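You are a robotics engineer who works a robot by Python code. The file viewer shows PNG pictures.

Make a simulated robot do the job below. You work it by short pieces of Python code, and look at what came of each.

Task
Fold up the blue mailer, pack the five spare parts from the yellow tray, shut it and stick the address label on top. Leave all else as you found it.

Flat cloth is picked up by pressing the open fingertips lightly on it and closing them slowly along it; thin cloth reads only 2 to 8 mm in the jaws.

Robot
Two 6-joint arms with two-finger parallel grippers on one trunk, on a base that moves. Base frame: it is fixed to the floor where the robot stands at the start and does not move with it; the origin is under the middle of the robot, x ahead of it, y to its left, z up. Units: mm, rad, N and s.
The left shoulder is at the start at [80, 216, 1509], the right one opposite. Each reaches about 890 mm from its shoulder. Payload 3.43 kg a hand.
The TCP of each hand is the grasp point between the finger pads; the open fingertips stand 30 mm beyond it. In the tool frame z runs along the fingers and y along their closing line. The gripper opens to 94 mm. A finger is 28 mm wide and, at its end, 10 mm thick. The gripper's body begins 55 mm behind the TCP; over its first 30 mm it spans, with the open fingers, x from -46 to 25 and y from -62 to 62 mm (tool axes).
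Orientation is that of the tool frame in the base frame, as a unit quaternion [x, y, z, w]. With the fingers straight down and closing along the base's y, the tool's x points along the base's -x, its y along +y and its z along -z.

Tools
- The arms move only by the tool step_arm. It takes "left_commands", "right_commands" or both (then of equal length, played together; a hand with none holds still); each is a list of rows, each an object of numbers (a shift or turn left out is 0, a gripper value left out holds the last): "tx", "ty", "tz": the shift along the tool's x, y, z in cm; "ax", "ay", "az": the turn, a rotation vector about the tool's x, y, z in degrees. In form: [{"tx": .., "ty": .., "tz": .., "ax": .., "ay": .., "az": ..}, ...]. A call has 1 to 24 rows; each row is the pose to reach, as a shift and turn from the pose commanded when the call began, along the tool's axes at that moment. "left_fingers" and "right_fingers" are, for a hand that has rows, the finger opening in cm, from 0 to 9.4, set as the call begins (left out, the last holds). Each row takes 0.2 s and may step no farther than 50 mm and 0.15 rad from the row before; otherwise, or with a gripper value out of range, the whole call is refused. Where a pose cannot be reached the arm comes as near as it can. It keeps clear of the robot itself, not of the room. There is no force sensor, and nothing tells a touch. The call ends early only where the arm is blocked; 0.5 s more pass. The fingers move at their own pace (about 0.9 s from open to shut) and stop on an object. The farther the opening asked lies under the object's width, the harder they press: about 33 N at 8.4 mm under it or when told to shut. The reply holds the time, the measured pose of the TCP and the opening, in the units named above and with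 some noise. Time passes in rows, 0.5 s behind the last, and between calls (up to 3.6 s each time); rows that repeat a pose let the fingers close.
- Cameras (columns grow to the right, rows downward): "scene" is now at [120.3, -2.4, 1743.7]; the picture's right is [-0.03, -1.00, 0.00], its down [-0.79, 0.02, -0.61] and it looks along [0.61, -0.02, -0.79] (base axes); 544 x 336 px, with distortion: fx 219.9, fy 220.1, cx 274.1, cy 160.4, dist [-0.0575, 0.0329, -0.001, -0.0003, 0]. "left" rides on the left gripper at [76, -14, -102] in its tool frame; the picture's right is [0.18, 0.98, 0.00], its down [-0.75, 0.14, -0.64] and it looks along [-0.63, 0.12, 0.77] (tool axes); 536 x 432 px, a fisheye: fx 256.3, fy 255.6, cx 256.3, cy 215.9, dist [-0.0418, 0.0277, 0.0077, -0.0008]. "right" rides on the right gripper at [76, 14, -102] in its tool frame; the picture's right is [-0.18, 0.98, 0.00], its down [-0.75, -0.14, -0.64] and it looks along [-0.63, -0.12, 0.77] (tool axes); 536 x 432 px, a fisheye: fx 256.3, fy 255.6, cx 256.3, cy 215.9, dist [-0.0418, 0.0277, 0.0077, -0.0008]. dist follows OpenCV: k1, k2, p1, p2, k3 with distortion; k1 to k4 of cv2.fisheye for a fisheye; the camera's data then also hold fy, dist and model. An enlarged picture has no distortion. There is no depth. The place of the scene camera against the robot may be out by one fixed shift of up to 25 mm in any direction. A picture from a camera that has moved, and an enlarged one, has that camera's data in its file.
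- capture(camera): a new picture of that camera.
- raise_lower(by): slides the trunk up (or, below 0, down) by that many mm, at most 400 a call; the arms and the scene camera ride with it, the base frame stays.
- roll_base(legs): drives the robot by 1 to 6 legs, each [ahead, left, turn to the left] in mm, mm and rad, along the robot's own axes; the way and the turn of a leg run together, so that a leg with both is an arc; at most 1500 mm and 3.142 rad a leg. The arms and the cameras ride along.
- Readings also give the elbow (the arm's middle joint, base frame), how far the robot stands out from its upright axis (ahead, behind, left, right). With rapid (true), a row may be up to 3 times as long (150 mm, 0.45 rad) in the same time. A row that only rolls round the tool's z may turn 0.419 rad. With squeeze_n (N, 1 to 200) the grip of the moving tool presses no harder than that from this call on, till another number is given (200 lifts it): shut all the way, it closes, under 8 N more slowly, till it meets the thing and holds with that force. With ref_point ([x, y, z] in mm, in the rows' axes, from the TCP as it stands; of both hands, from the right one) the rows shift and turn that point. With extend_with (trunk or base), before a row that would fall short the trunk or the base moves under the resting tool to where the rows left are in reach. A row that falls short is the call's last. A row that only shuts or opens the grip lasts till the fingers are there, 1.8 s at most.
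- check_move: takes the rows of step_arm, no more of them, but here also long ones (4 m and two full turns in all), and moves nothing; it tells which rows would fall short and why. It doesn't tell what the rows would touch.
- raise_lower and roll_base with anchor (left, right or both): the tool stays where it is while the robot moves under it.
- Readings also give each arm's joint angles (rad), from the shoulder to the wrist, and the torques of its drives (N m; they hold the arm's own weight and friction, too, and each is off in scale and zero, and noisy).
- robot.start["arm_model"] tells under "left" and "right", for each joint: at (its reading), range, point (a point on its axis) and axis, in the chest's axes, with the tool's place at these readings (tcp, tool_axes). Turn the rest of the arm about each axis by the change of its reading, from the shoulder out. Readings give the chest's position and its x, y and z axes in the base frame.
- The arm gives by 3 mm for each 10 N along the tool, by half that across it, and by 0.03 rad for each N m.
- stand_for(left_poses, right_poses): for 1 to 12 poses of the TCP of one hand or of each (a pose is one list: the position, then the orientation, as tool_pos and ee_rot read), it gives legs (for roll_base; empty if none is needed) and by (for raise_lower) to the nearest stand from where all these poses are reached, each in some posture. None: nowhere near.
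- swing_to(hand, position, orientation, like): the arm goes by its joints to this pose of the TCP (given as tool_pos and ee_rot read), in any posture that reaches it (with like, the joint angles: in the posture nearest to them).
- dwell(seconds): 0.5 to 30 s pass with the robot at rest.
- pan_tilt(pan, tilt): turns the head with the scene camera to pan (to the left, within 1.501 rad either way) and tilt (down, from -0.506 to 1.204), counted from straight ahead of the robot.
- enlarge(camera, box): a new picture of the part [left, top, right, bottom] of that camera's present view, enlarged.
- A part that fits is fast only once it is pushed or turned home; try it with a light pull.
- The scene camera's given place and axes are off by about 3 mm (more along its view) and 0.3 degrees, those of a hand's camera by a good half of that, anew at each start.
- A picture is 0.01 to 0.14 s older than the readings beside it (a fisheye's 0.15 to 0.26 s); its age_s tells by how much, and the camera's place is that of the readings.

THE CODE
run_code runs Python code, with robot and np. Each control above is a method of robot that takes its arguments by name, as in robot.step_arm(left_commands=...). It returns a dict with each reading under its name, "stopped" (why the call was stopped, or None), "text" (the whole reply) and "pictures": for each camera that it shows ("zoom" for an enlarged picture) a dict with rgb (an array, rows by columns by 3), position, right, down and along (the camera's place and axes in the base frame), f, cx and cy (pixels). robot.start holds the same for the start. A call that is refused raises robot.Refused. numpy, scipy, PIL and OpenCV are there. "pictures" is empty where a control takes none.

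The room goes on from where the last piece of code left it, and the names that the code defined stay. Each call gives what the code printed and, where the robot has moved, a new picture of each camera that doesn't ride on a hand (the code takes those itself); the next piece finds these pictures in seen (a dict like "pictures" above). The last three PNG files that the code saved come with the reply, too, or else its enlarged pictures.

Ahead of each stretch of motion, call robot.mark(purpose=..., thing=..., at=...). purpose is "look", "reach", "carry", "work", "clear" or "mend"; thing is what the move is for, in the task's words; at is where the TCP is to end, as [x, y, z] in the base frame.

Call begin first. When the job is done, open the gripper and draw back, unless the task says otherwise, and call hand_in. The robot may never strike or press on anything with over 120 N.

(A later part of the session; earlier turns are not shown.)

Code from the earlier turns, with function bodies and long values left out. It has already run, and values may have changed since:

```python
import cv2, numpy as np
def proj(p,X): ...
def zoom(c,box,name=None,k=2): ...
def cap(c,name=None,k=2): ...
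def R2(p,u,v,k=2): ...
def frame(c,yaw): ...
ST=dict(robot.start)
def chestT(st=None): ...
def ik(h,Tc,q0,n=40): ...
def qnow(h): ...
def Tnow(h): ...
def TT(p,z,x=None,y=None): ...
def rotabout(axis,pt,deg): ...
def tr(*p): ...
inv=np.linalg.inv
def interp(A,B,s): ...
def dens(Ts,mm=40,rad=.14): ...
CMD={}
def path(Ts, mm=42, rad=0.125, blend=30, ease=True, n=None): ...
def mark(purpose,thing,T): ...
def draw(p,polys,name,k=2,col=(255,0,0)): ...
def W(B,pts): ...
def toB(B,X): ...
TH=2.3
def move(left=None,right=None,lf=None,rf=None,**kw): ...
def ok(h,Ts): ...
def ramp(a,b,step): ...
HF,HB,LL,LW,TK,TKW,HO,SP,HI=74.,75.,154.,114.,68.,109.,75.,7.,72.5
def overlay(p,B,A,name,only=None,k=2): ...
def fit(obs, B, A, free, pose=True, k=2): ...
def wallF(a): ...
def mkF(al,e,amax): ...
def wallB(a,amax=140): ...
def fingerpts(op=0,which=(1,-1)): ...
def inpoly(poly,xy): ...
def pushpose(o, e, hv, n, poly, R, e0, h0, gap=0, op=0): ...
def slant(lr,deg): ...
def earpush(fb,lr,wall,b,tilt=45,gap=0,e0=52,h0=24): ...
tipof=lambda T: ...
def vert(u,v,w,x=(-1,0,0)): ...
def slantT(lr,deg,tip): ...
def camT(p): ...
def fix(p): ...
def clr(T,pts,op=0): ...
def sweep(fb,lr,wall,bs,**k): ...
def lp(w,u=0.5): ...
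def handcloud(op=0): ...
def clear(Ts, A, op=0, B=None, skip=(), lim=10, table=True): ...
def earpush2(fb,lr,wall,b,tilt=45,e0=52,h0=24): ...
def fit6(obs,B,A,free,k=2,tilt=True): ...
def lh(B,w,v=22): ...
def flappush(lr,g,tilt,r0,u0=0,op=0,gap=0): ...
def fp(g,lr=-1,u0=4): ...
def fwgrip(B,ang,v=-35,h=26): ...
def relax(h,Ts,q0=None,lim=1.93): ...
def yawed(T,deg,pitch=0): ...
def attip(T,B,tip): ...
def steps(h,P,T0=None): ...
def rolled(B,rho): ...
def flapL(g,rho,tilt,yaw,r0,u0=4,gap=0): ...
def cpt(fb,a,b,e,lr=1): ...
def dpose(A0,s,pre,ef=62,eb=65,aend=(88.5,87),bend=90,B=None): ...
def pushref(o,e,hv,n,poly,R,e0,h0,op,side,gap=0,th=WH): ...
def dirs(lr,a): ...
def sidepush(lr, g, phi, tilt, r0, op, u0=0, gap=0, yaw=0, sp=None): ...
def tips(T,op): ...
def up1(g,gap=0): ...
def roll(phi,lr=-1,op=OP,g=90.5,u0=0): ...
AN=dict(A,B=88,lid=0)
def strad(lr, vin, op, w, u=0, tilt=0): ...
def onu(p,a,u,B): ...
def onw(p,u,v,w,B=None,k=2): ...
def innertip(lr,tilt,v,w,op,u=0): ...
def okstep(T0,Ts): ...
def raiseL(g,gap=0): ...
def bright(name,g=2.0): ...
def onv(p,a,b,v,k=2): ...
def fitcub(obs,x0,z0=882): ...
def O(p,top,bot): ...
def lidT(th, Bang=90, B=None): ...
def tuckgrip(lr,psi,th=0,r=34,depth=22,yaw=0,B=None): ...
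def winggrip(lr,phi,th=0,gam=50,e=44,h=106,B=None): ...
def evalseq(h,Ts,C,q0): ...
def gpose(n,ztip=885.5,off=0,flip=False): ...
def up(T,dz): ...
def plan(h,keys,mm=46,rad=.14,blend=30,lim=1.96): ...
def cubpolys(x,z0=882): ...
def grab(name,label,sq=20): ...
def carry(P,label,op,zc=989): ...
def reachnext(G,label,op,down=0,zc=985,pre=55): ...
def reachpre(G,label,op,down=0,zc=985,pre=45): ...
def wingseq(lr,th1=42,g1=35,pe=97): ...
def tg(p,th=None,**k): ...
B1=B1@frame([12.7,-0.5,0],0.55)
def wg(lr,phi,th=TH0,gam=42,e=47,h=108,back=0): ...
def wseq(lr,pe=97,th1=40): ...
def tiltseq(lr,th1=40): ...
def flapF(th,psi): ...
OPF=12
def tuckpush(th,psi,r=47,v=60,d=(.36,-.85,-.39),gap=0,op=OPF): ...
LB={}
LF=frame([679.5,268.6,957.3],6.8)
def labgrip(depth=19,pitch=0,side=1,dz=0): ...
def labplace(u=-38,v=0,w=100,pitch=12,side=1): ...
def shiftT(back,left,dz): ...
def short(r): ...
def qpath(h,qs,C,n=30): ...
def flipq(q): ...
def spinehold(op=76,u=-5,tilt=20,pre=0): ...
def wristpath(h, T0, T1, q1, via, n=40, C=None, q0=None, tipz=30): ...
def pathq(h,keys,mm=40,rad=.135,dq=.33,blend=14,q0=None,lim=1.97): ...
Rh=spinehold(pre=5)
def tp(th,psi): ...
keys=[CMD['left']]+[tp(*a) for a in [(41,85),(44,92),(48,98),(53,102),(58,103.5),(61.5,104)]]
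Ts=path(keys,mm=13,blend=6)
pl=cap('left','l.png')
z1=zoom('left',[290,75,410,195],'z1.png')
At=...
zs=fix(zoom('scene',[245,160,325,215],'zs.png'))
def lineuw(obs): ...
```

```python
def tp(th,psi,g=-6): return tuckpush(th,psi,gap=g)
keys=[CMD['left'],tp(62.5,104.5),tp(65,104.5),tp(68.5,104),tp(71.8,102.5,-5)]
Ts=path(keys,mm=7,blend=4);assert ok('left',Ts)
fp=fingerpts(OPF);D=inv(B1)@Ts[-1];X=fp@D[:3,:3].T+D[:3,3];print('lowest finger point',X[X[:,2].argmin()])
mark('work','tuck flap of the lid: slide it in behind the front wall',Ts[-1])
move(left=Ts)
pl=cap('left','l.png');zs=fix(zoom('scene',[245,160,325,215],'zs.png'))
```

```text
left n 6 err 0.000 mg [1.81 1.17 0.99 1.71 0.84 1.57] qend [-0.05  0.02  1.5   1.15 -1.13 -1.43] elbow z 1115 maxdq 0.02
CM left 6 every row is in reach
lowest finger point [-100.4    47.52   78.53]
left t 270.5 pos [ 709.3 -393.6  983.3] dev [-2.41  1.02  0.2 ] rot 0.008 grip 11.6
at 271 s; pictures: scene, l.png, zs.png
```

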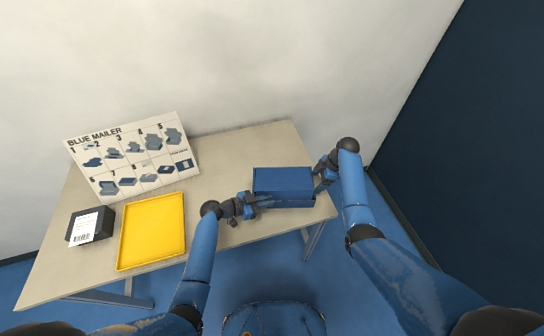

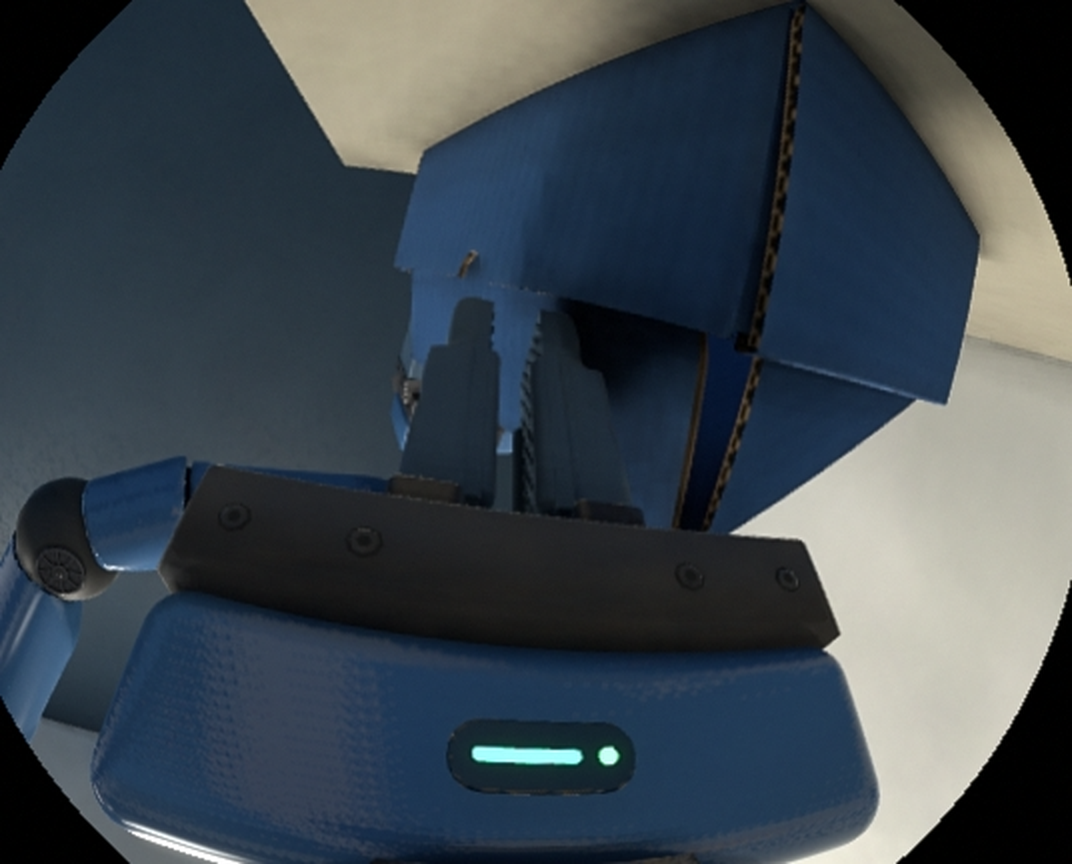

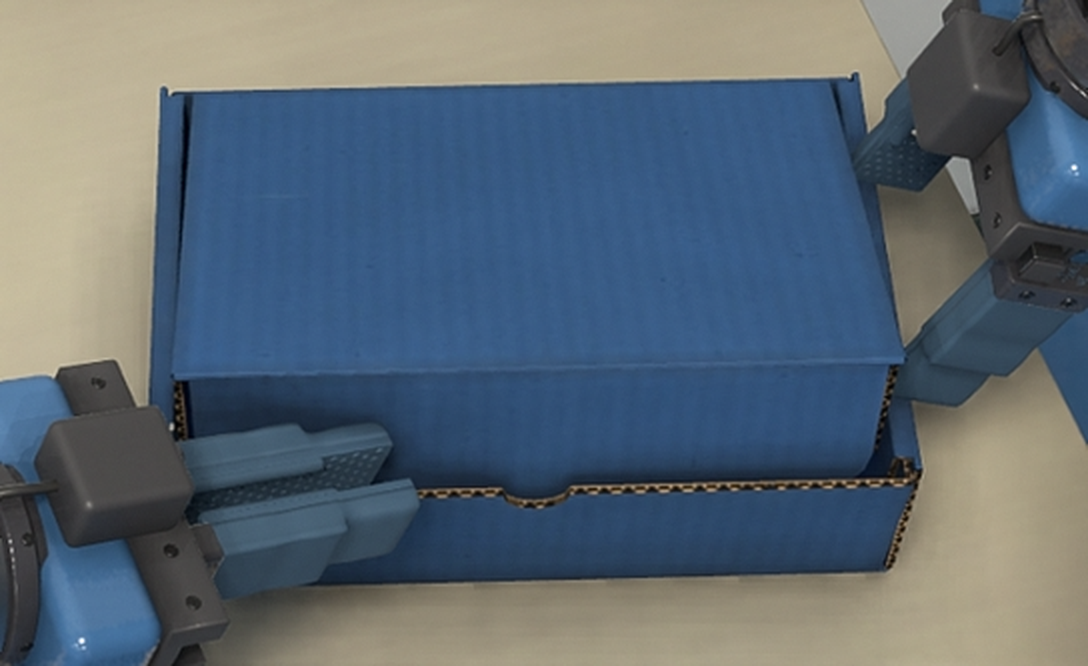

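```python
AN.update(lid=70.5,tuck=102,F=88)
def lidpress(th,h=130,v=-12,dz=0,tilt=6):
    p=toB(B1,(lidT(th)@[TH,v,h,1])[:3]);a=np.radians(tilt);z=np.array([0,np.sin(a),-np.cos(a)])
    lift=max(0,10*np.tan(np.radians(90-th)))+14*np.sin(a)
    return B1@TT(p+[0,0,lift+dz]-30*z,z,x=[0,-1,0])
R0=CMD['right'];Ra=R0@tr(0,0,-40);Rp=lidpress(70.5,dz=6)
Rb=attip(interp(Ra,Rp,.3),B1,[-20,-125,142]);Rc=attip(Rp,B1,[-42,-30,146])
TsR=pathq('right',[R0,Ra,Rb,Rc,Rp],mm=36,blend=16)
print(len(TsR),[toB(B1,tipof(T)).round().tolist() for T in TsR])
clear(dens(TsR[1:],5,.04),AN,op=0,lim=12);clear(dens(TsR[1:3],5,.04),AN,op=60,lim=12)
P1=path([Rp]+[lidpress(t) for t in (71,75,80)],mm=9,blend=4);P2=path([lidpress(t) for t in (80,85,90,92.8)],mm=9,blend=4)
print([toB(B1,tipof(T)).round().tolist() for T in (P1[-1],P2[-1])],ok('right',TsR+P1+P2))
L0=CMD['left'];Lo=tr(*(B1[:3,:3]@[-40,35,10]))@L0
TsL=path([L0,tr(*(B1[:3,:3]@[-22,6,4]))@L0,Lo],mm=18,blend=8);print(len(TsL),len(P1),ok('left',TsL))
```

```text
7 [[-5.0, -138.0, 91.0], [-11.0, -137.0, 121.0], [-22.0, -117.0, 142.0], [-29.0, -86.0, 144.0], [-36.0, -55.0, 145.0], [-42.0, -25.0, 141.0], [-43.0, -12.0, 134.0]]
near: {('finger', 'lid'): (9.9, 30)}
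near: {('finger', 'lid'): (9.6, 1), ('finger', 'wR'): (9.6, 1)}
right n 17 err 0.000 mg [1.61 1.55 1.04 2.51 0.06 1.39] qend [-0.26  0.4   1.38  0.1  -1.76 -1.29] elbow z 1157 maxdq 0.12
CM right 17 every row is in reach
[[-49.0, -12.0, 105.0], [-51.0, -12.0, 75.0]] True
left n 5 err 0.000 mg [1.82 1.05 0.91 1.71 0.77 1.57] qend [ 0.05 -0.1   1.66  1.15 -1.24 -1.44] elbow z 1113 maxdq 0.05
CM left 5 every row is in reach
5 5 True
at 271 s; pictures: scene
```

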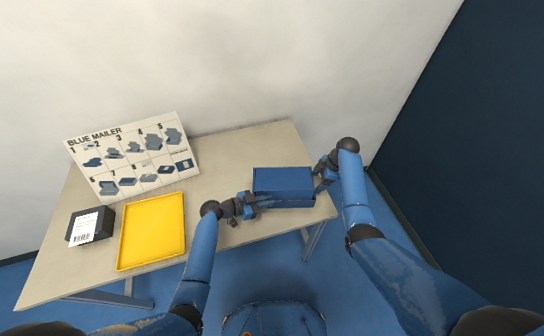

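```python
mark('work','lid of the blue mailer: press it shut',P2[-1])
move(right=TsR+P1,left=[L0]*len(TsR)+TsL,rf=0)
dz=ST['right_tool_pos'][2]-CMD['right'][2,3];print('dz',dz)
assert dz<4.5
move(right=P2)
pl=cap('left','l.png');zs=fix(zoom('scene',[245,160,325,215],'zs.png'));print(toB(B1,tipof(Tnow('right'))))
```

```text
left t 274.0 pos [ 676.7 -353.2  993.2] dev [-1.04  0.54  0.1 ] rot 0.002 grip 11.9
right t 274.0 pos [ 744.7 -489.2 1015.7] dev [1.98 0.84 0.5 ] rot 0.008 grip 0.0
dz 0.49835391749104474
right t 275.3 pos [ 743.3 -487.6  985.8] dev [2.89 2.08 1.25] rot 0.007 grip 0.0
[-48.53  -9.32  75.98]
at 275 s; pictures: scene, l.png, zs.png
```

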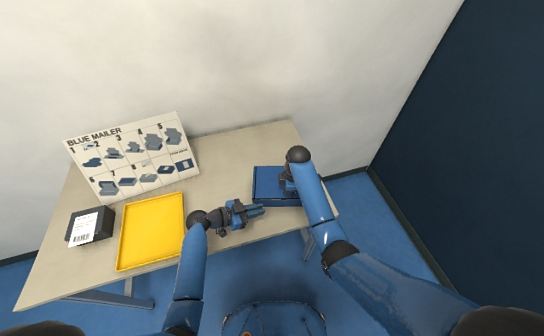

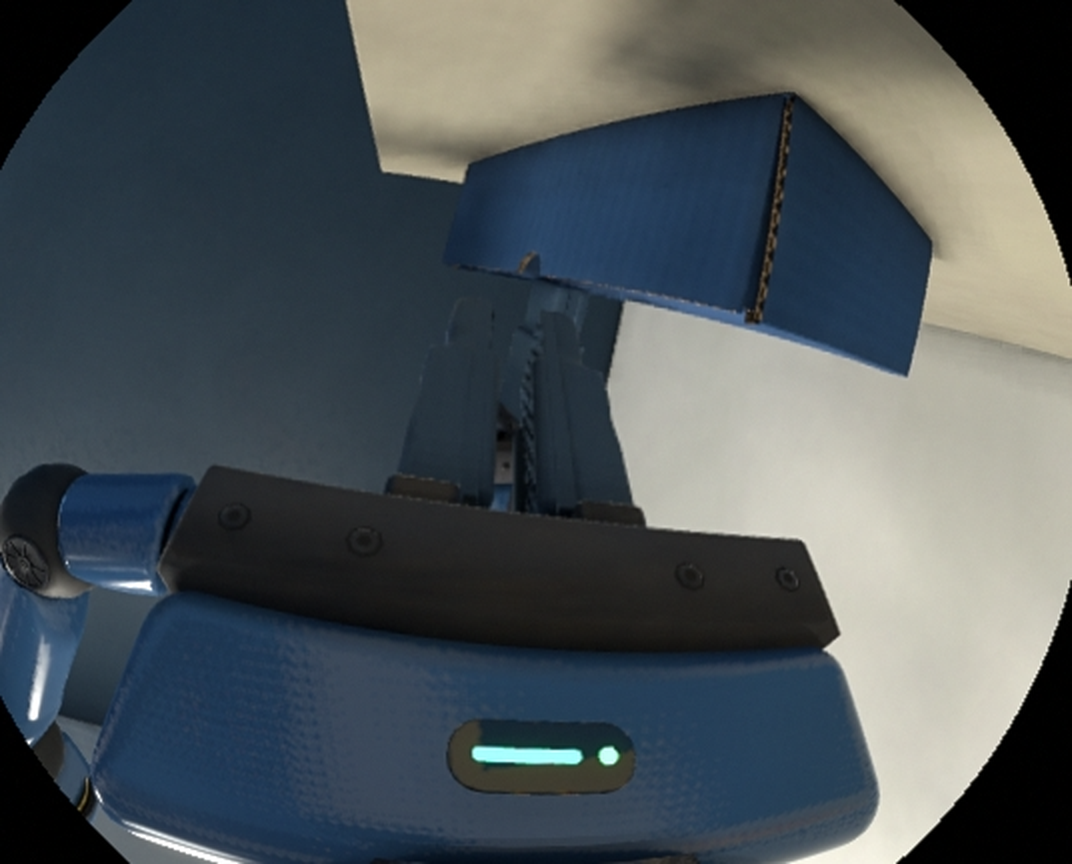

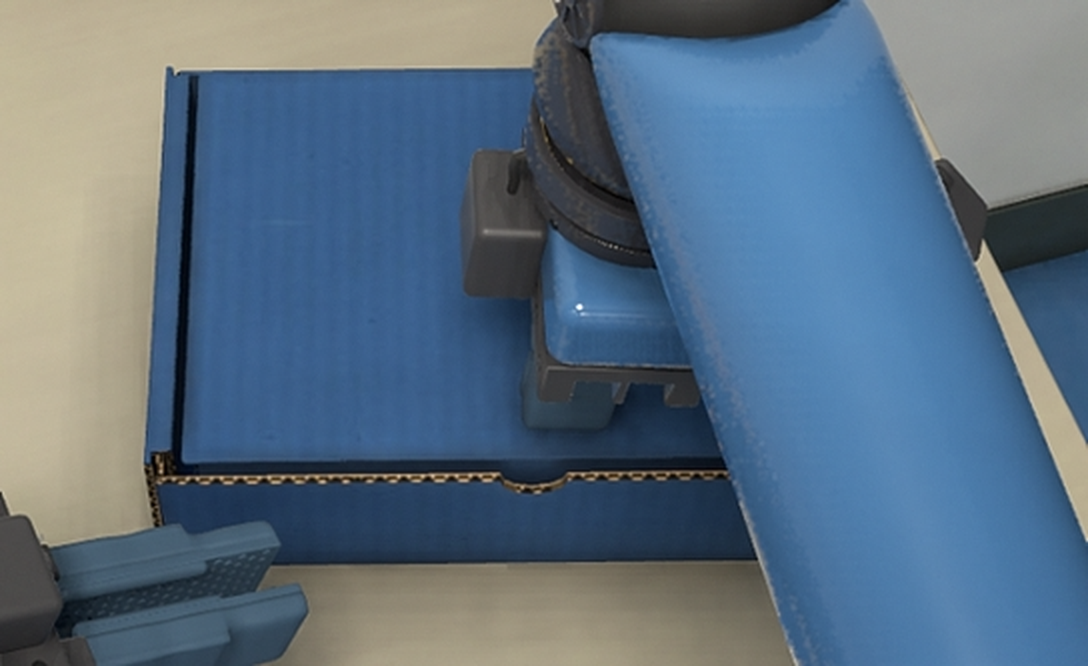

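```python
AN.update(lid=92,tuck=92,wL=88,wR=88,F=88)
obs=[(pl,'oL',0,793,94),(pl,'oL',3,932,243),(pl,'oL',2,908,376),(pl,'oL',1,760,322),(pl,'F',1,443,263),(pl,'F',0,468,164)]
Bh,Ah=fit(obs,B1,AN,['F'])
obs=[(zs,'oL',2,168,68),(zs,'oL',1,147,466),(zs,'F',2,160,482),(zs,'lid',2,182,463)]
print('notch',onw(zs,535,478,75),'front edge',onw(zs,200,480,75),onw(zs,720,475,75),'back',onw(zs,200,70,79),onw(zs,530,70,79),'left',onw(zs,167,75,78),onw(zs,147,450,78))
C=chestT()
def labgrip(depth=19,pitch=0,side=-1,dz=0):
    p=np.radians(pitch);z=np.array([np.cos(p),0,-np.sin(p)]);return LF@TT(np.array([depth,0,dz])-30*z,z,x=[0,side,0])
def labplace(u=-38,v=0,w=100,pitch=12,side=-1):
    p=np.radians(pitch);z=np.array([np.cos(p),0,-np.sin(p)]);return B1@TT(np.array([u,v,w])-30*z,z,x=[0,side,0])
for dz in (0,-60,-110):
    C2=C@tr(0,0,dz);q=np.array([1.36,.3,.8,1.8,-1.1,-.5]);out=[]
    for T in (labgrip(-25),labgrip(19),labgrip(28,25,dz=40)):
        q,e=ik('left',inv(C2)@T,q);out.append((q.round(2).tolist(),round(e,3)))
    print(dz,out)
    for p,w in ((30,150),(25,120),(15,100),(10,93)):
        print('     place',p,ik('left',inv(C2)@labplace(w=w,pitch=p),np.array([-.8,.05,1.6,-1.1,-.9,2.7])))
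```

```text
shift [ 9.62 -0.5  -1.45] {'F': np.float64(85.1)} res [1.6 1.8 2.5 1.8 0.6 1.5]
notch [-77.44  -1.94  75.  ] front edge [-74.71 106.95  75.  ] [-78.27 -62.17  75.  ] back [ 87.59 109.57  79.  ] [83.78 -9.58 79.  ] left [ 86.46 121.52  78.  ] [-64.86 124.21  78.  ]
0 [([1.46, 0.23, 0.87, 1.76, -1.22, -0.5], np.float64(0.0)), ([1.36, 0.31, 0.75, 1.83, -1.15, -0.56], np.float64(0.0)), ([1.29, 0.18, 1.4, 1.06, -1.08, 0.27], np.float64(0.0))]
     place 30 (array([-0.76,  0.1 ,  1.67, -0.77, -1.03,  2.48]), np.float64(6.636259507941321e-07))
     place 25 (array([-0.77,  0.08,  1.54, -0.95, -0.9 ,  2.68]), np.float64(1.6296272784567617e-05))
     place 15 (array([-0.8 ,  0.08,  1.36, -1.34, -0.8 ,  3.07]), np.float64(6.515231787792193e-07))
     place 10 (array([-0.81,  0.09,  1.25, -1.55, -0.8 ,  3.29]), np.float64(7.741145605261105e-05))
-60 [([1.46, 0.13, 1.21, 1.66, -1.19, -0.24], np.float64(0.0)), ([1.36, 0.19, 1.14, 1.7, -1.09, -0.27], np.float64(0.0)), ([1.29, 0.18, 1.59, 0.98, -1.18, 0.45], np.float64(0.0))]
     place 30 (array([-0.76,  0.13,  1.82, -0.71, -1.16,  2.34]), np.float64(7.801130724753117e-06))
     place 25 (array([-0.77,  0.08,  1.72, -0.85, -1.01,  2.5 ]), np.float64(2.924979529931685e-07))
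     place 15 (array([-0.8 ,  0.05,  1.58, -1.16, -0.86,  2.82]), np.float64(1.2668918419681167e-05))
     place 10 (array([-0.81,  0.05,  1.5 , -1.35, -0.82,  3.01]), np.float64(2.7700017540155387e-07))
-110 [([1.46, 0.09, 1.42, 1.59, -1.18, -0.06], np.float64(0.0)), ([1.36, 0.15, 1.36, 1.61, -1.08, -0.08], np.float64(0.0)), ([1.29, 0.2, 1.72, 0.94, -1.26, 0.58], np.float64(0.0))]
     place 30 (array([-0.76,  0.17,  1.93, -0.67, -1.28,  2.24]), np.float64(5.06272647271544e-08))
     place 25 (array([-0.77,  0.11,  1.85, -0.78, -1.12,  2.38]), np.float64(7.473949492073386e-06))
     place 15 (array([-0.8 ,  0.05,  1.73, -1.05, -0.93,  2.64]), np.float64(6.0970406321606184e-05))
     place 10 (array([-0.81,  0.04,  1.66, -1.22, -0.87,  2.81]), np.float64(3.678818025870593e-05))
at 275 s; pictures: none, as the robot has not moved
```

```python
B1=B1@frame([7.5,-1,0],-1.3)
zc=zoom('scene',[168,150,202,180],'zc.png')
```

```text
at 275 s; pictures: zc.png
```

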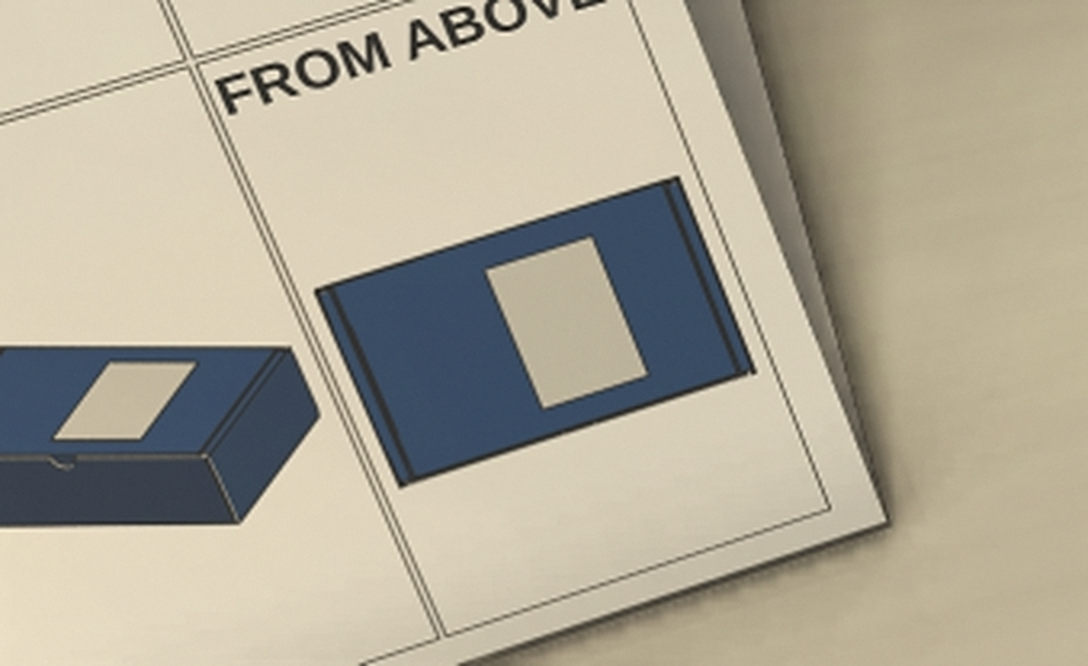

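```python
Hh=cv2.getPerspectiveTransform(np.float32([[314,290],[680,176],[756,373],[400,488]]),np.float32([[81,126.5],[81,-126.5],[-81,-126.5],[-81,126.5]]))
lp=cv2.perspectiveTransform(np.float32([[[484,269],[594,235],[650,376],[543,410]]]),Hh)[0];print(lp,lp.mean(0))
L0=CMD['left'];Lp=labgrip(-28)
La=attip(interp(L0,Lp,.2),B1,[-165,190,125]);Lb=interp(L0,Lp,.75);Lb[:3,3]=[585,130,985]
TsL=pathq('left',[L0,La,Lb,labgrip(-50),Lp],mm=45,blend=40)
qs,e,mg,el=evalseq('left',TsL,C,qnow('left'));print(len(TsL),okstep(L0,TsL),mg,qs[-1]);print([tipof(T).round().tolist() for T in TsL])
hc=np.concatenate(handcloud(26));print('lowest',[round((hc@T[:3,:3].T+T[:3,3])[:,2].min()) for T in TsL])
clear(TsL[:6],AN,op=26,lim=15);print(ok('left',TsL+[labgrip(19)]))
R0=CMD['right'];Rw=attip(R0,B1,[48,-120,135])
TsR=pathq('right',[R0,up(R0,30),Rw],mm=36,blend=20);print(len(TsR),ok('right',TsR))
```

```text
[[ 58.25  18.24]
 [ 57.94 -58.22]
 [-57.81 -58.09]
 [-57.52  17.78]] [  0.21 -20.07]
19 [38.88  0.13] [0.34 0.91 0.84 1.11 0.27 1.55] [ 1.47  0.23  0.87  1.75 -1.23 -0.5 ]
[[682.0, -362.0, 985.0], [679.0, -331.0, 992.0], [675.0, -299.0, 999.0], [671.0, -265.0, 1003.0], [666.0, -228.0, 1004.0], [661.0, -188.0, 1004.0], [655.0, -149.0, 1003.0], [649.0, -109.0, 1001.0], [643.0, -69.0, 1000.0], [637.0, -29.0, 998.0], [631.0, 12.0, 996.0], [625.0, 52.0, 994.0], [619.0, 92.0, 991.0], [616.0, 130.0, 987.0], [619.0, 163.0, 981.0], [623.0, 194.0, 973.0], [626.0, 226.0, 966.0], [635.0, 258.0, 959.0], [652.0, 265.0, 957.0]]
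lowest [926, 920, 915, 909, 902, 894, 888, 882, 879, 878, 879, 883, 888, 894, 899, 896, 895, 895, 895]
near: {}
left n 20 err 0.000 mg [0.34 0.91 0.72 1.04 0.27 1.55] qend [ 1.36  0.31  0.75  1.83 -1.15 -0.56] elbow z 1114 maxdq 0.14
CM left 20 every row is in reach
True
right n 6 err 0.000 mg [1.61 1.47 1.03 2.76 0.17 1.48] qend [-0.03  0.7   1.07  0.11 -1.76 -1.52] elbow z 1160 maxdq 0.11
CM right 6 every row is in reach
6 True
at 275 s; pictures: scene
```

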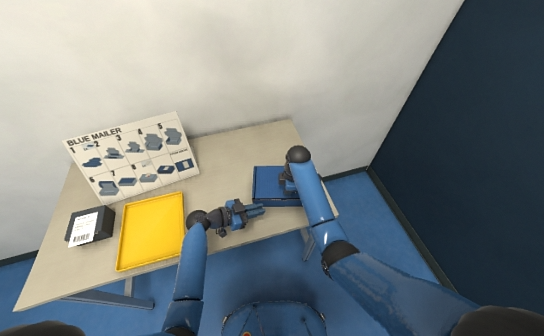

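```python
La=attip(interp(L0,Lp,.22),B1,[-165,190,140]);Lb=interp(L0,Lp,.72);Lb[:3,3]=[585,110,1030]
TsL=pathq('left',[L0,La,Lb,labgrip(-55,dz=8),Lp],mm=45,blend=40)
low=[round((hc@T[:3,:3].T+T[:3,3])[:,2].min()) for T in TsL];print(len(TsL),low)
def neartray(Ts,op=26):
    hc=np.concatenate(handcloud(op));m=[]
    for T in Ts:
        X=hc@T[:3,:3].T+T[:3,3];k=(X[:,0]>570)&(X[:,0]<880)&(X[:,1]>-90)&(X[:,1]<195);m.append(round(X[k,2].min()) if k.any() else None)
    return m
print(neartray(TsL));assert min(low)>890 and ok('left',TsL+[labgrip(19)])
mark('reach','address label on the dispenser',labgrip(19))
move(left=TsL,right=TsR,lf=26)
pl=cap('left','l.png');zs=fix(zoom('scene',[245,160,325,215],'zs.png'));pr=cap('right','r.png')
```

```text
19 [928, 925, 923, 922, 919, 915, 912, 909, 909, 912, 916, 923, 929, 930, 927, 918, 910, 901, 895]
[None, 1024, 1006, 998, 930, 930, 941, 964, 959, 957, 972, 993, 992, 984, 972, 960, None, None, None]
left n 20 err 0.000 mg [0.33 0.88 0.72 1.04 0.28 1.56] qend [ 1.36  0.31  0.75  1.83 -1.15 -0.56] elbow z 1114 maxdq 0.15
CM left 20 left hand would fall short: row 6, 7, 8, 9, 10, 11, 12, 13, 14, 15, 16, 17, 18, 19, 20 (row 6: the arm would meet the robot's body; short by 11.0 mm and 0.035 rad; another posture of the arm reaches the last pose; with extend_with the robot looks for a place from which the rows are in reach)
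Traceback (most recent call last):
  File "code163", line 9, in <module>
    print(neartray(TsL));assert min(low)>890 and ok('left',TsL+[labgrip(19)])
                                ^^^^^^^^^^^^^^^^^^^^^^^^^^^^^^^^^^^^^^^^^^^^^
AssertionError
at 275 s; pictures: scene
```

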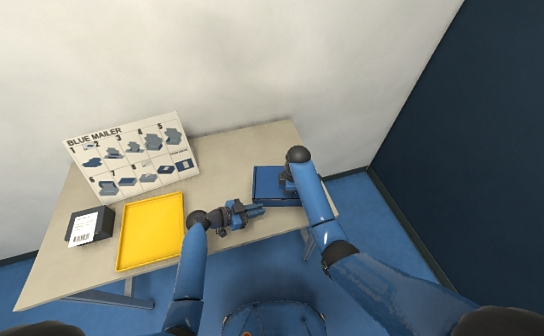

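```python
La=attip(interp(L0,Lp,.25),B1,[-115,215,140]);Lb=interp(L0,Lp,.72);Lb[:3,3]=[622,90,1035]
TsL=pathq('left',[L0,La,Lb,labgrip(-50,dz=8),Lp],mm=45,blend=40)
low=[round((hc@T[:3,:3].T+T[:3,3])[:,2].min()) for T in TsL];print(len(TsL),low);print([tipof(T).round().tolist() for T in TsL])
nr=clear(dens(TsL[:7],8,.05),AN,op=26,lim=12)
nt=neartray(TsL);print(nt);assert min(low)>890 and min(x for x in nt if x)>908 and not nr and ok('left',TsL+[labgrip(19)])
mark('reach','address label on the dispenser',labgrip(19))
move(left=TsL,right=TsR,lf=26)
pl=cap('left','l.png');zs=fix(zoom('scene',[245,160,325,215],'zs.png'));pr=cap('right','r.png')
```

```text
19 [927, 923, 920, 919, 917, 915, 912, 910, 911, 914, 919, 927, 933, 934, 931, 921, 912, 902, 895]
[[690.0, -364.0, 987.0], [699.0, -335.0, 996.0], [709.0, -306.0, 1004.0], [718.0, -277.0, 1013.0], [721.0, -244.0, 1020.0], [716.0, -207.0, 1024.0], [707.0, -168.0, 1027.0], [698.0, -128.0, 1029.0], [689.0, -88.0, 1032.0], [680.0, -48.0, 1034.0], [671.0, -7.0, 1036.0], [661.0, 33.0, 1038.0], [653.0, 73.0, 1036.0], [647.0, 111.0, 1027.0], [643.0, 148.0, 1013.0], [639.0, 185.0, 998.0], [635.0, 221.0, 983.0], [637.0, 259.0, 965.0], [652.0, 265.0, 957.0]]
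near: {}
[None, 1025, 1003, 995, 988, 915, 912, 912, 916, 948, 954, 956, 959, 959, 972, 961, None, None, None]
left n 20 err 0.000 mg [0.36 0.98 0.72 1.04 0.43 1.56] qend [ 1.36  0.31  0.75  1.83 -1.15 -0.56] elbow z 1114 maxdq 0.13
CM left 20 every row is in reach
left t 279.6 pos [622.7 260.3 957.7] dev [ 0.79 -1.43  0.4 ] rot 0.005 grip 25.8
right t 279.6 pos [ 829.3 -614.2 1044.3] dev [ 3.86  0.54 -0.54] rot 0.007 grip 0.0
at 280 s; pictures: scene, l.png, zs.png, r.png
```

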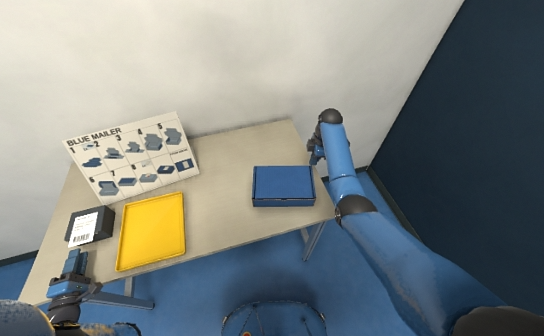

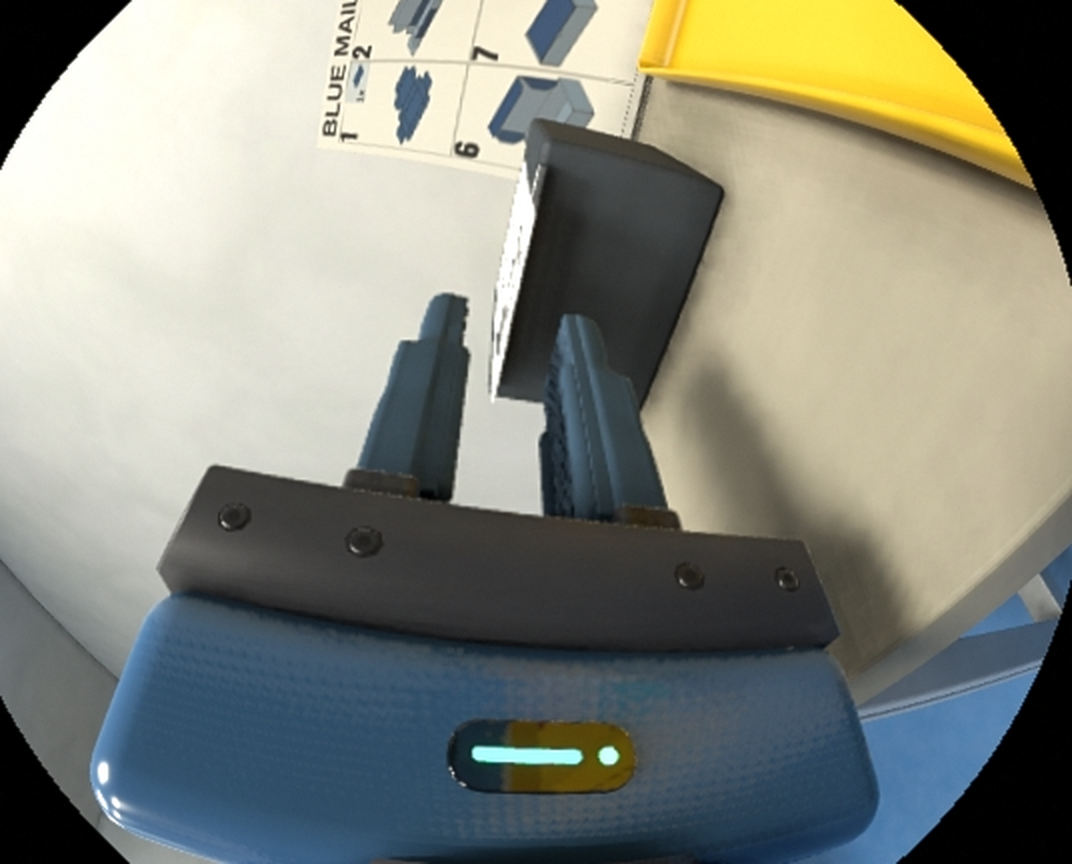

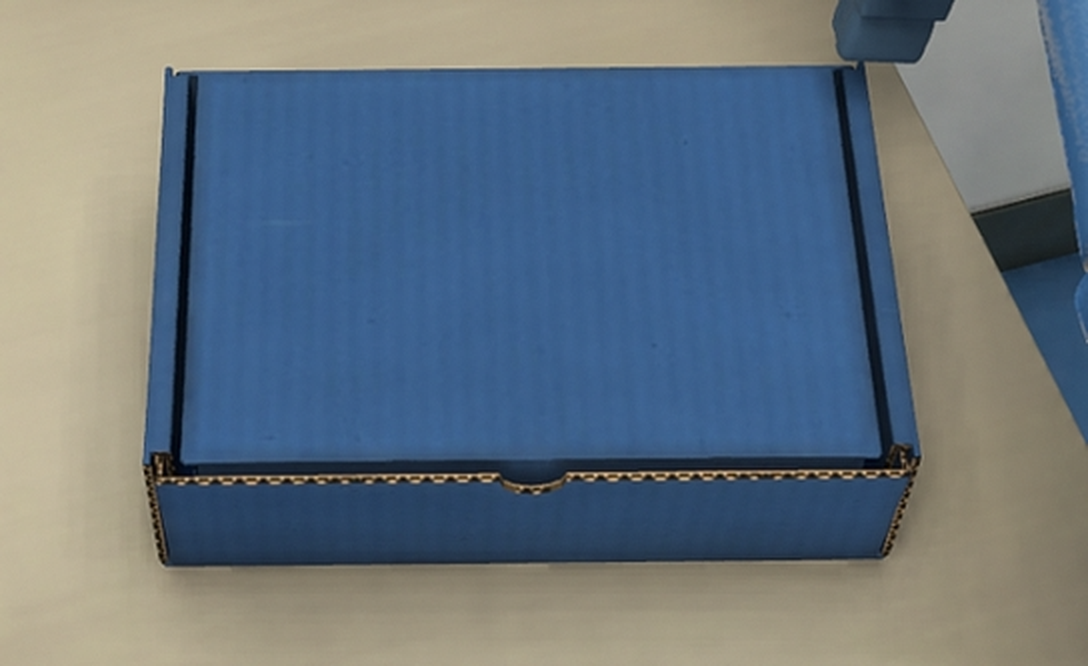

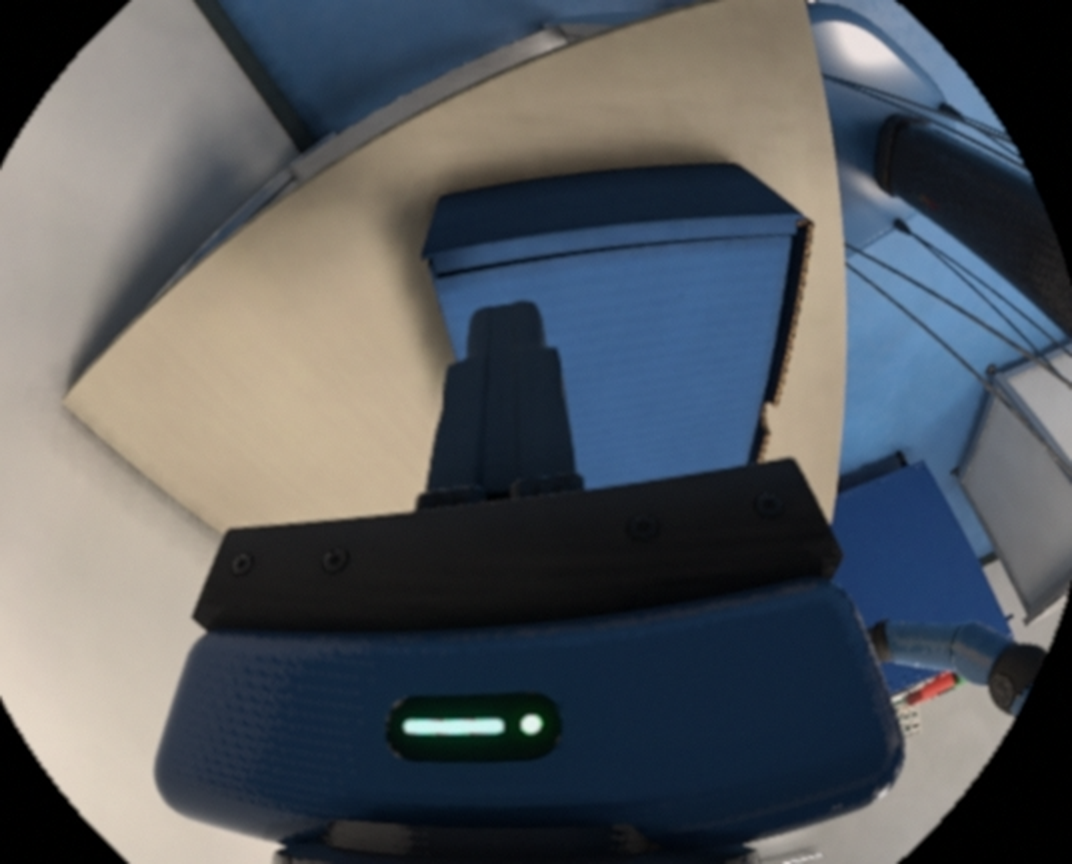

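```python
z1=zoom('left',[215,60,315,215],'z1.png')
zd=fix(zoom('scene',[55,200,125,260],'zd.png'))
draw(z1,[W(LF,[[0,-38.3,0],[0,38.3,0],[114,38.3,0],[114,-38.3,0],[0,-38.3,0]])],'z1o.png')
```

```text
at 280 s; pictures: z1.png, zd.png, z1o.png
```

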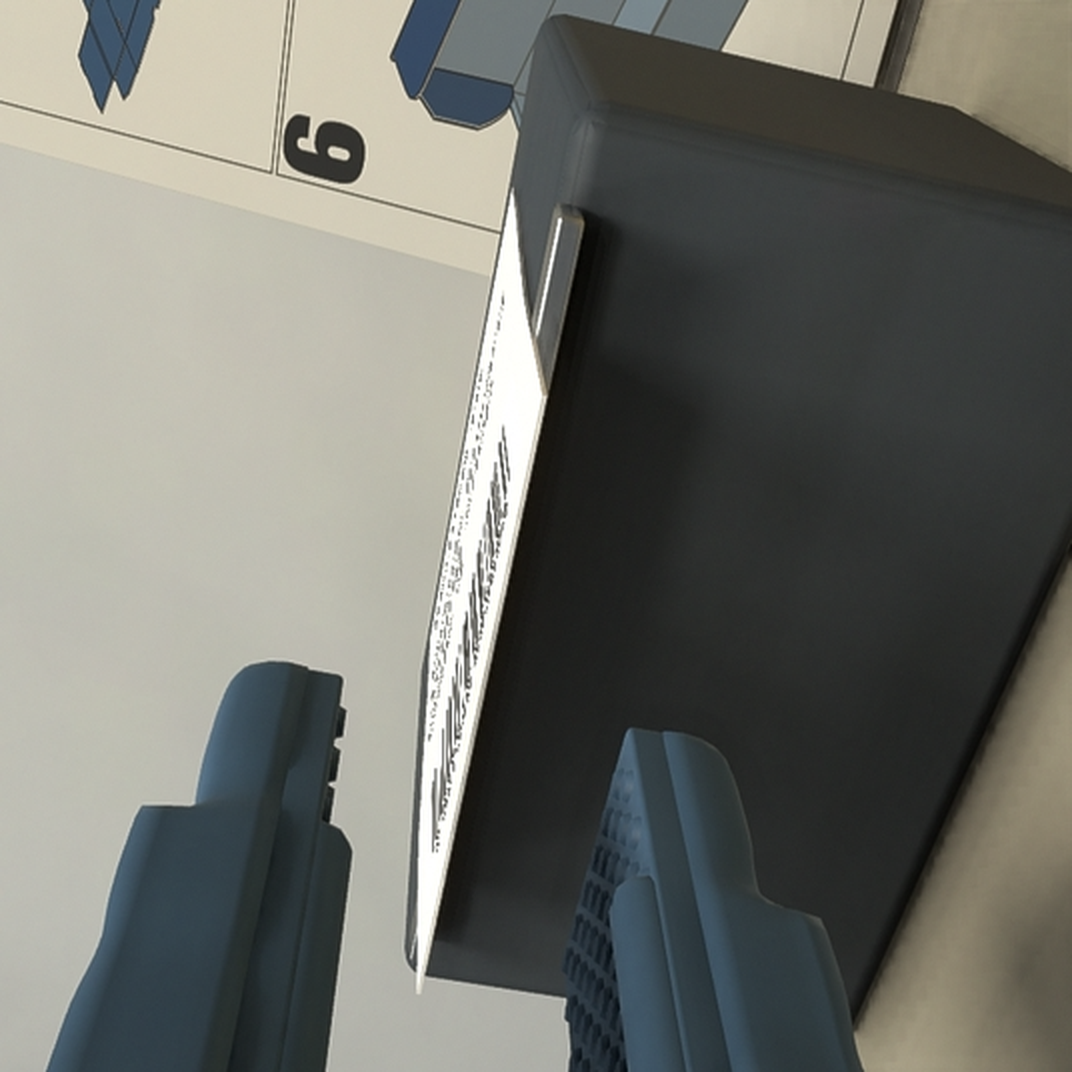

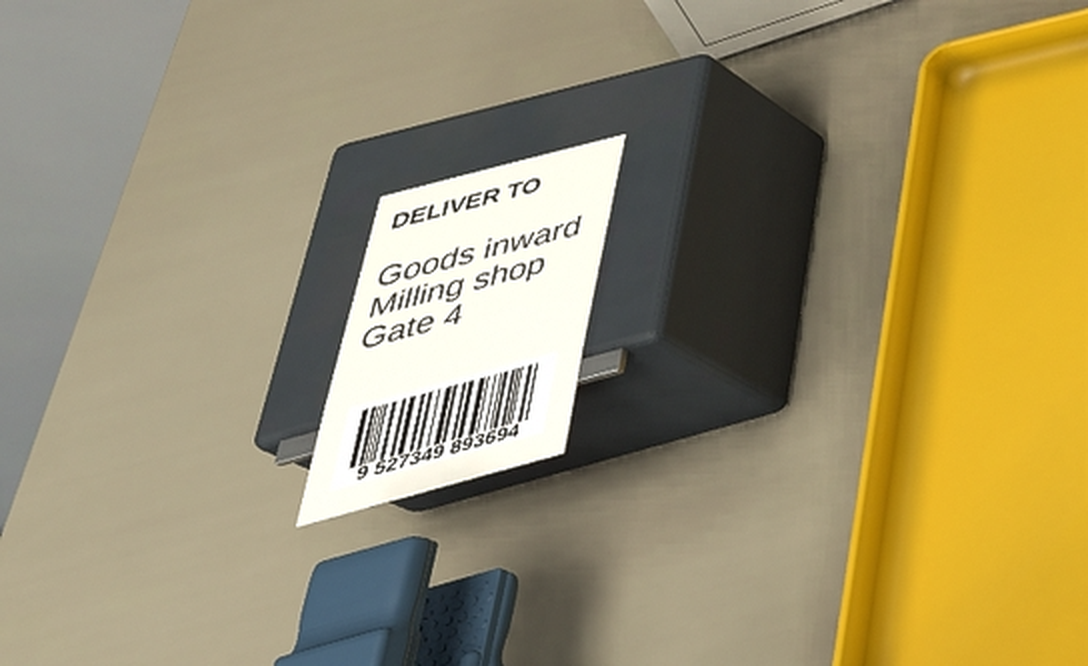

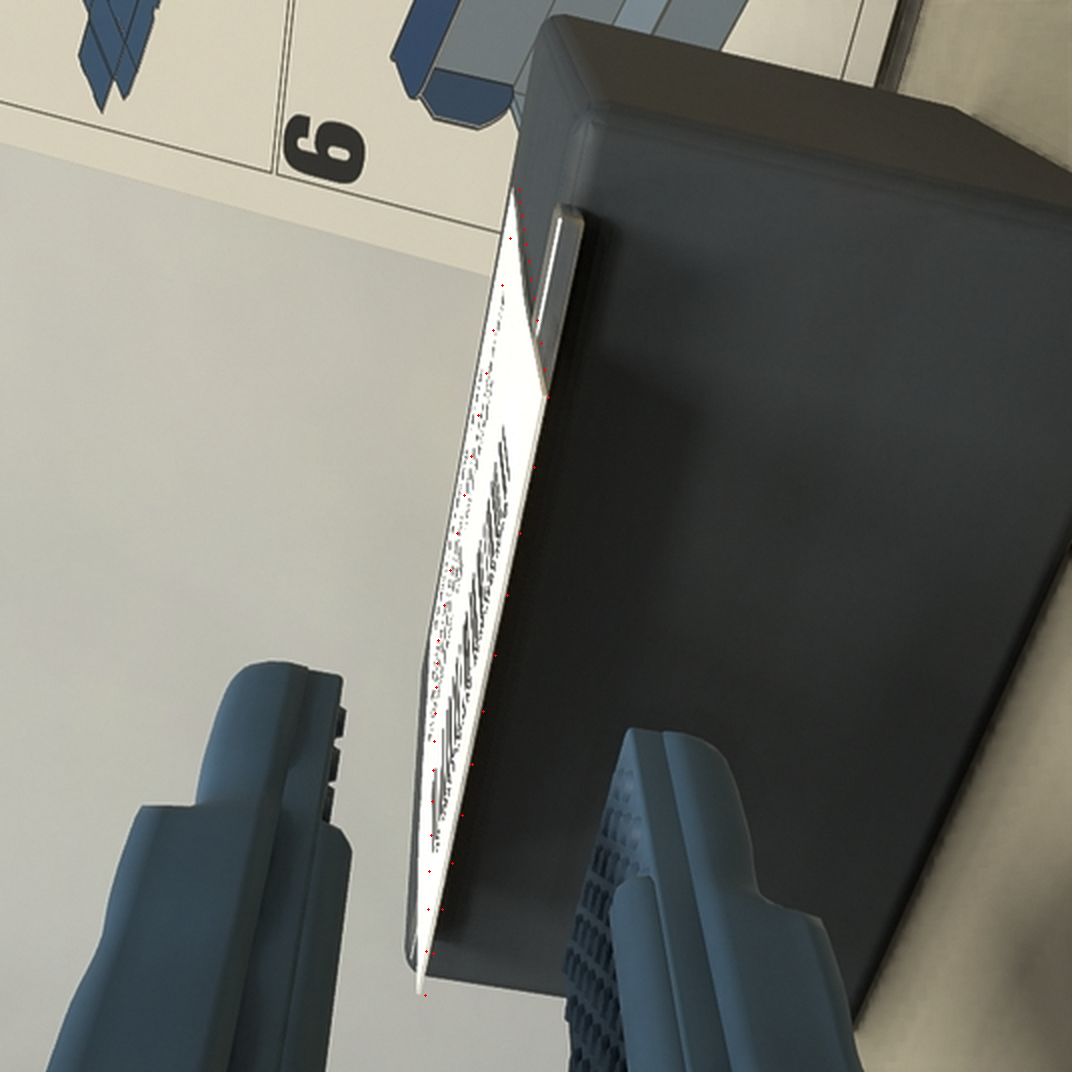

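```python
Tn=Tnow('left');pp=(proj(z1,W(Tn,[[14,-12.9,30],[14,12.9,30],[14,0,30],[14,1,30]]))+.5)*2-.5;print(pp)
off=((343+631)/2-pp[2,0])/(pp[3,0]-pp[2,0]);print('camera offset along tool y',off,'tool y',Tn[:3,1])
o,d=R2(z1,546,394);s=(LB['FR'][:2]-o[:2])@d[:2]/(d[:2]@d[:2]);zl=(o+s*d)[2]
o,d=R2(z1,419,992);s=(LB['FL'][:2]-o[:2])@d[:2]/(d[:2]@d[:2]);zl2=(o+s*d)[2]
zlab=(zl+zl2)/2-off*Tn[2,1];print(zl,zl2,'label z in hand terms',zlab)
LG=labgrip(19,dz=float(np.clip(zlab-957.3-.3,-2,2)))
mark('reach','address label on the dispenser',LG)
move(left=path([CMD['left'],LG],mm=20))
move(left=[LG],lf=0,squeeze_n=20)
z1=zoom('left',[215,40,315,215],'z1.png')
```

```text
[[374.3  702.44]
 [636.44 748.23]
 [506.76 725.58]
 [516.91 727.35]]
camera offset along tool y -1.946893857517783 tool y [-0.01  0.   -1.  ]
957.6261502489865 958.0855407471641 label z in hand terms 955.9089769362903
left t 280.9 pos [669.7 267.2 954.7] dev [ 1.12 -0.1  -0.91] rot 0.005 grip 25.8
left t 282.0 pos [669.2 266.7 954.9] dev [ 0.62 -0.6  -0.71] rot 0.005 grip 0.4
at 282 s; pictures: scene, z1.png
```

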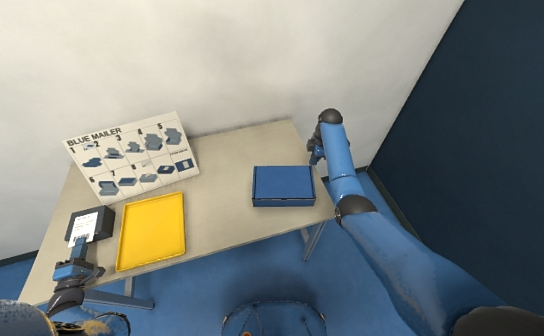

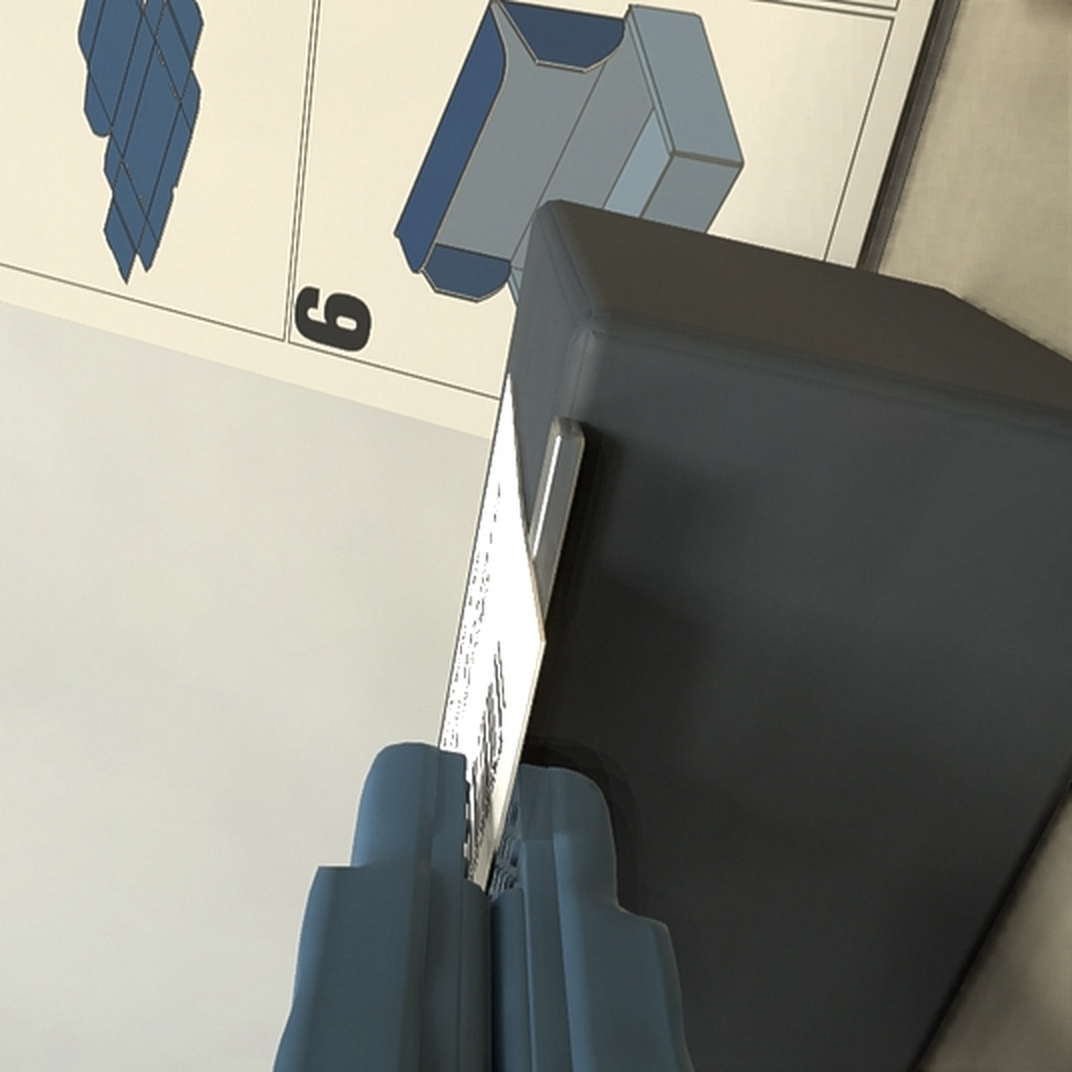

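```python
piv=W(LF,[114,0,-1.5])[0]
def peel(a,dz=0): return up(rotabout(LF[:3,1],piv,a)@LG,dz)
Ts=[peel(a,a*.15) for a in ramp(0,13,3.5)]
print(tipof(Ts[-1])-tipof(LG));assert ok('left',Ts)
mark('work','address label: peel it off the dispenser',Ts[-1])
move(left=Ts)
z1=zoom('left',[200,30,330,215],'z1.png');zd=fix(zoom('scene',[55,200,125,260],'zd.png'))
```

```text
[ 2.38  0.28 23.33]
left n 5 err 0.000 mg [0.51 1.34 0.79 1.09 0.89 2.5 ] qend [ 1.34  0.19  1.18  1.42 -1.03 -0.09] elbow z 1130 maxdq 0.13
CM left 5 every row is in reach
left t 283.3 pos [674.2 266.9 986. ] dev [ 2.48 -0.77  0.32] rot 0.001 grip 0.4
at 283 s; pictures: scene, z1.png, zd.png
```

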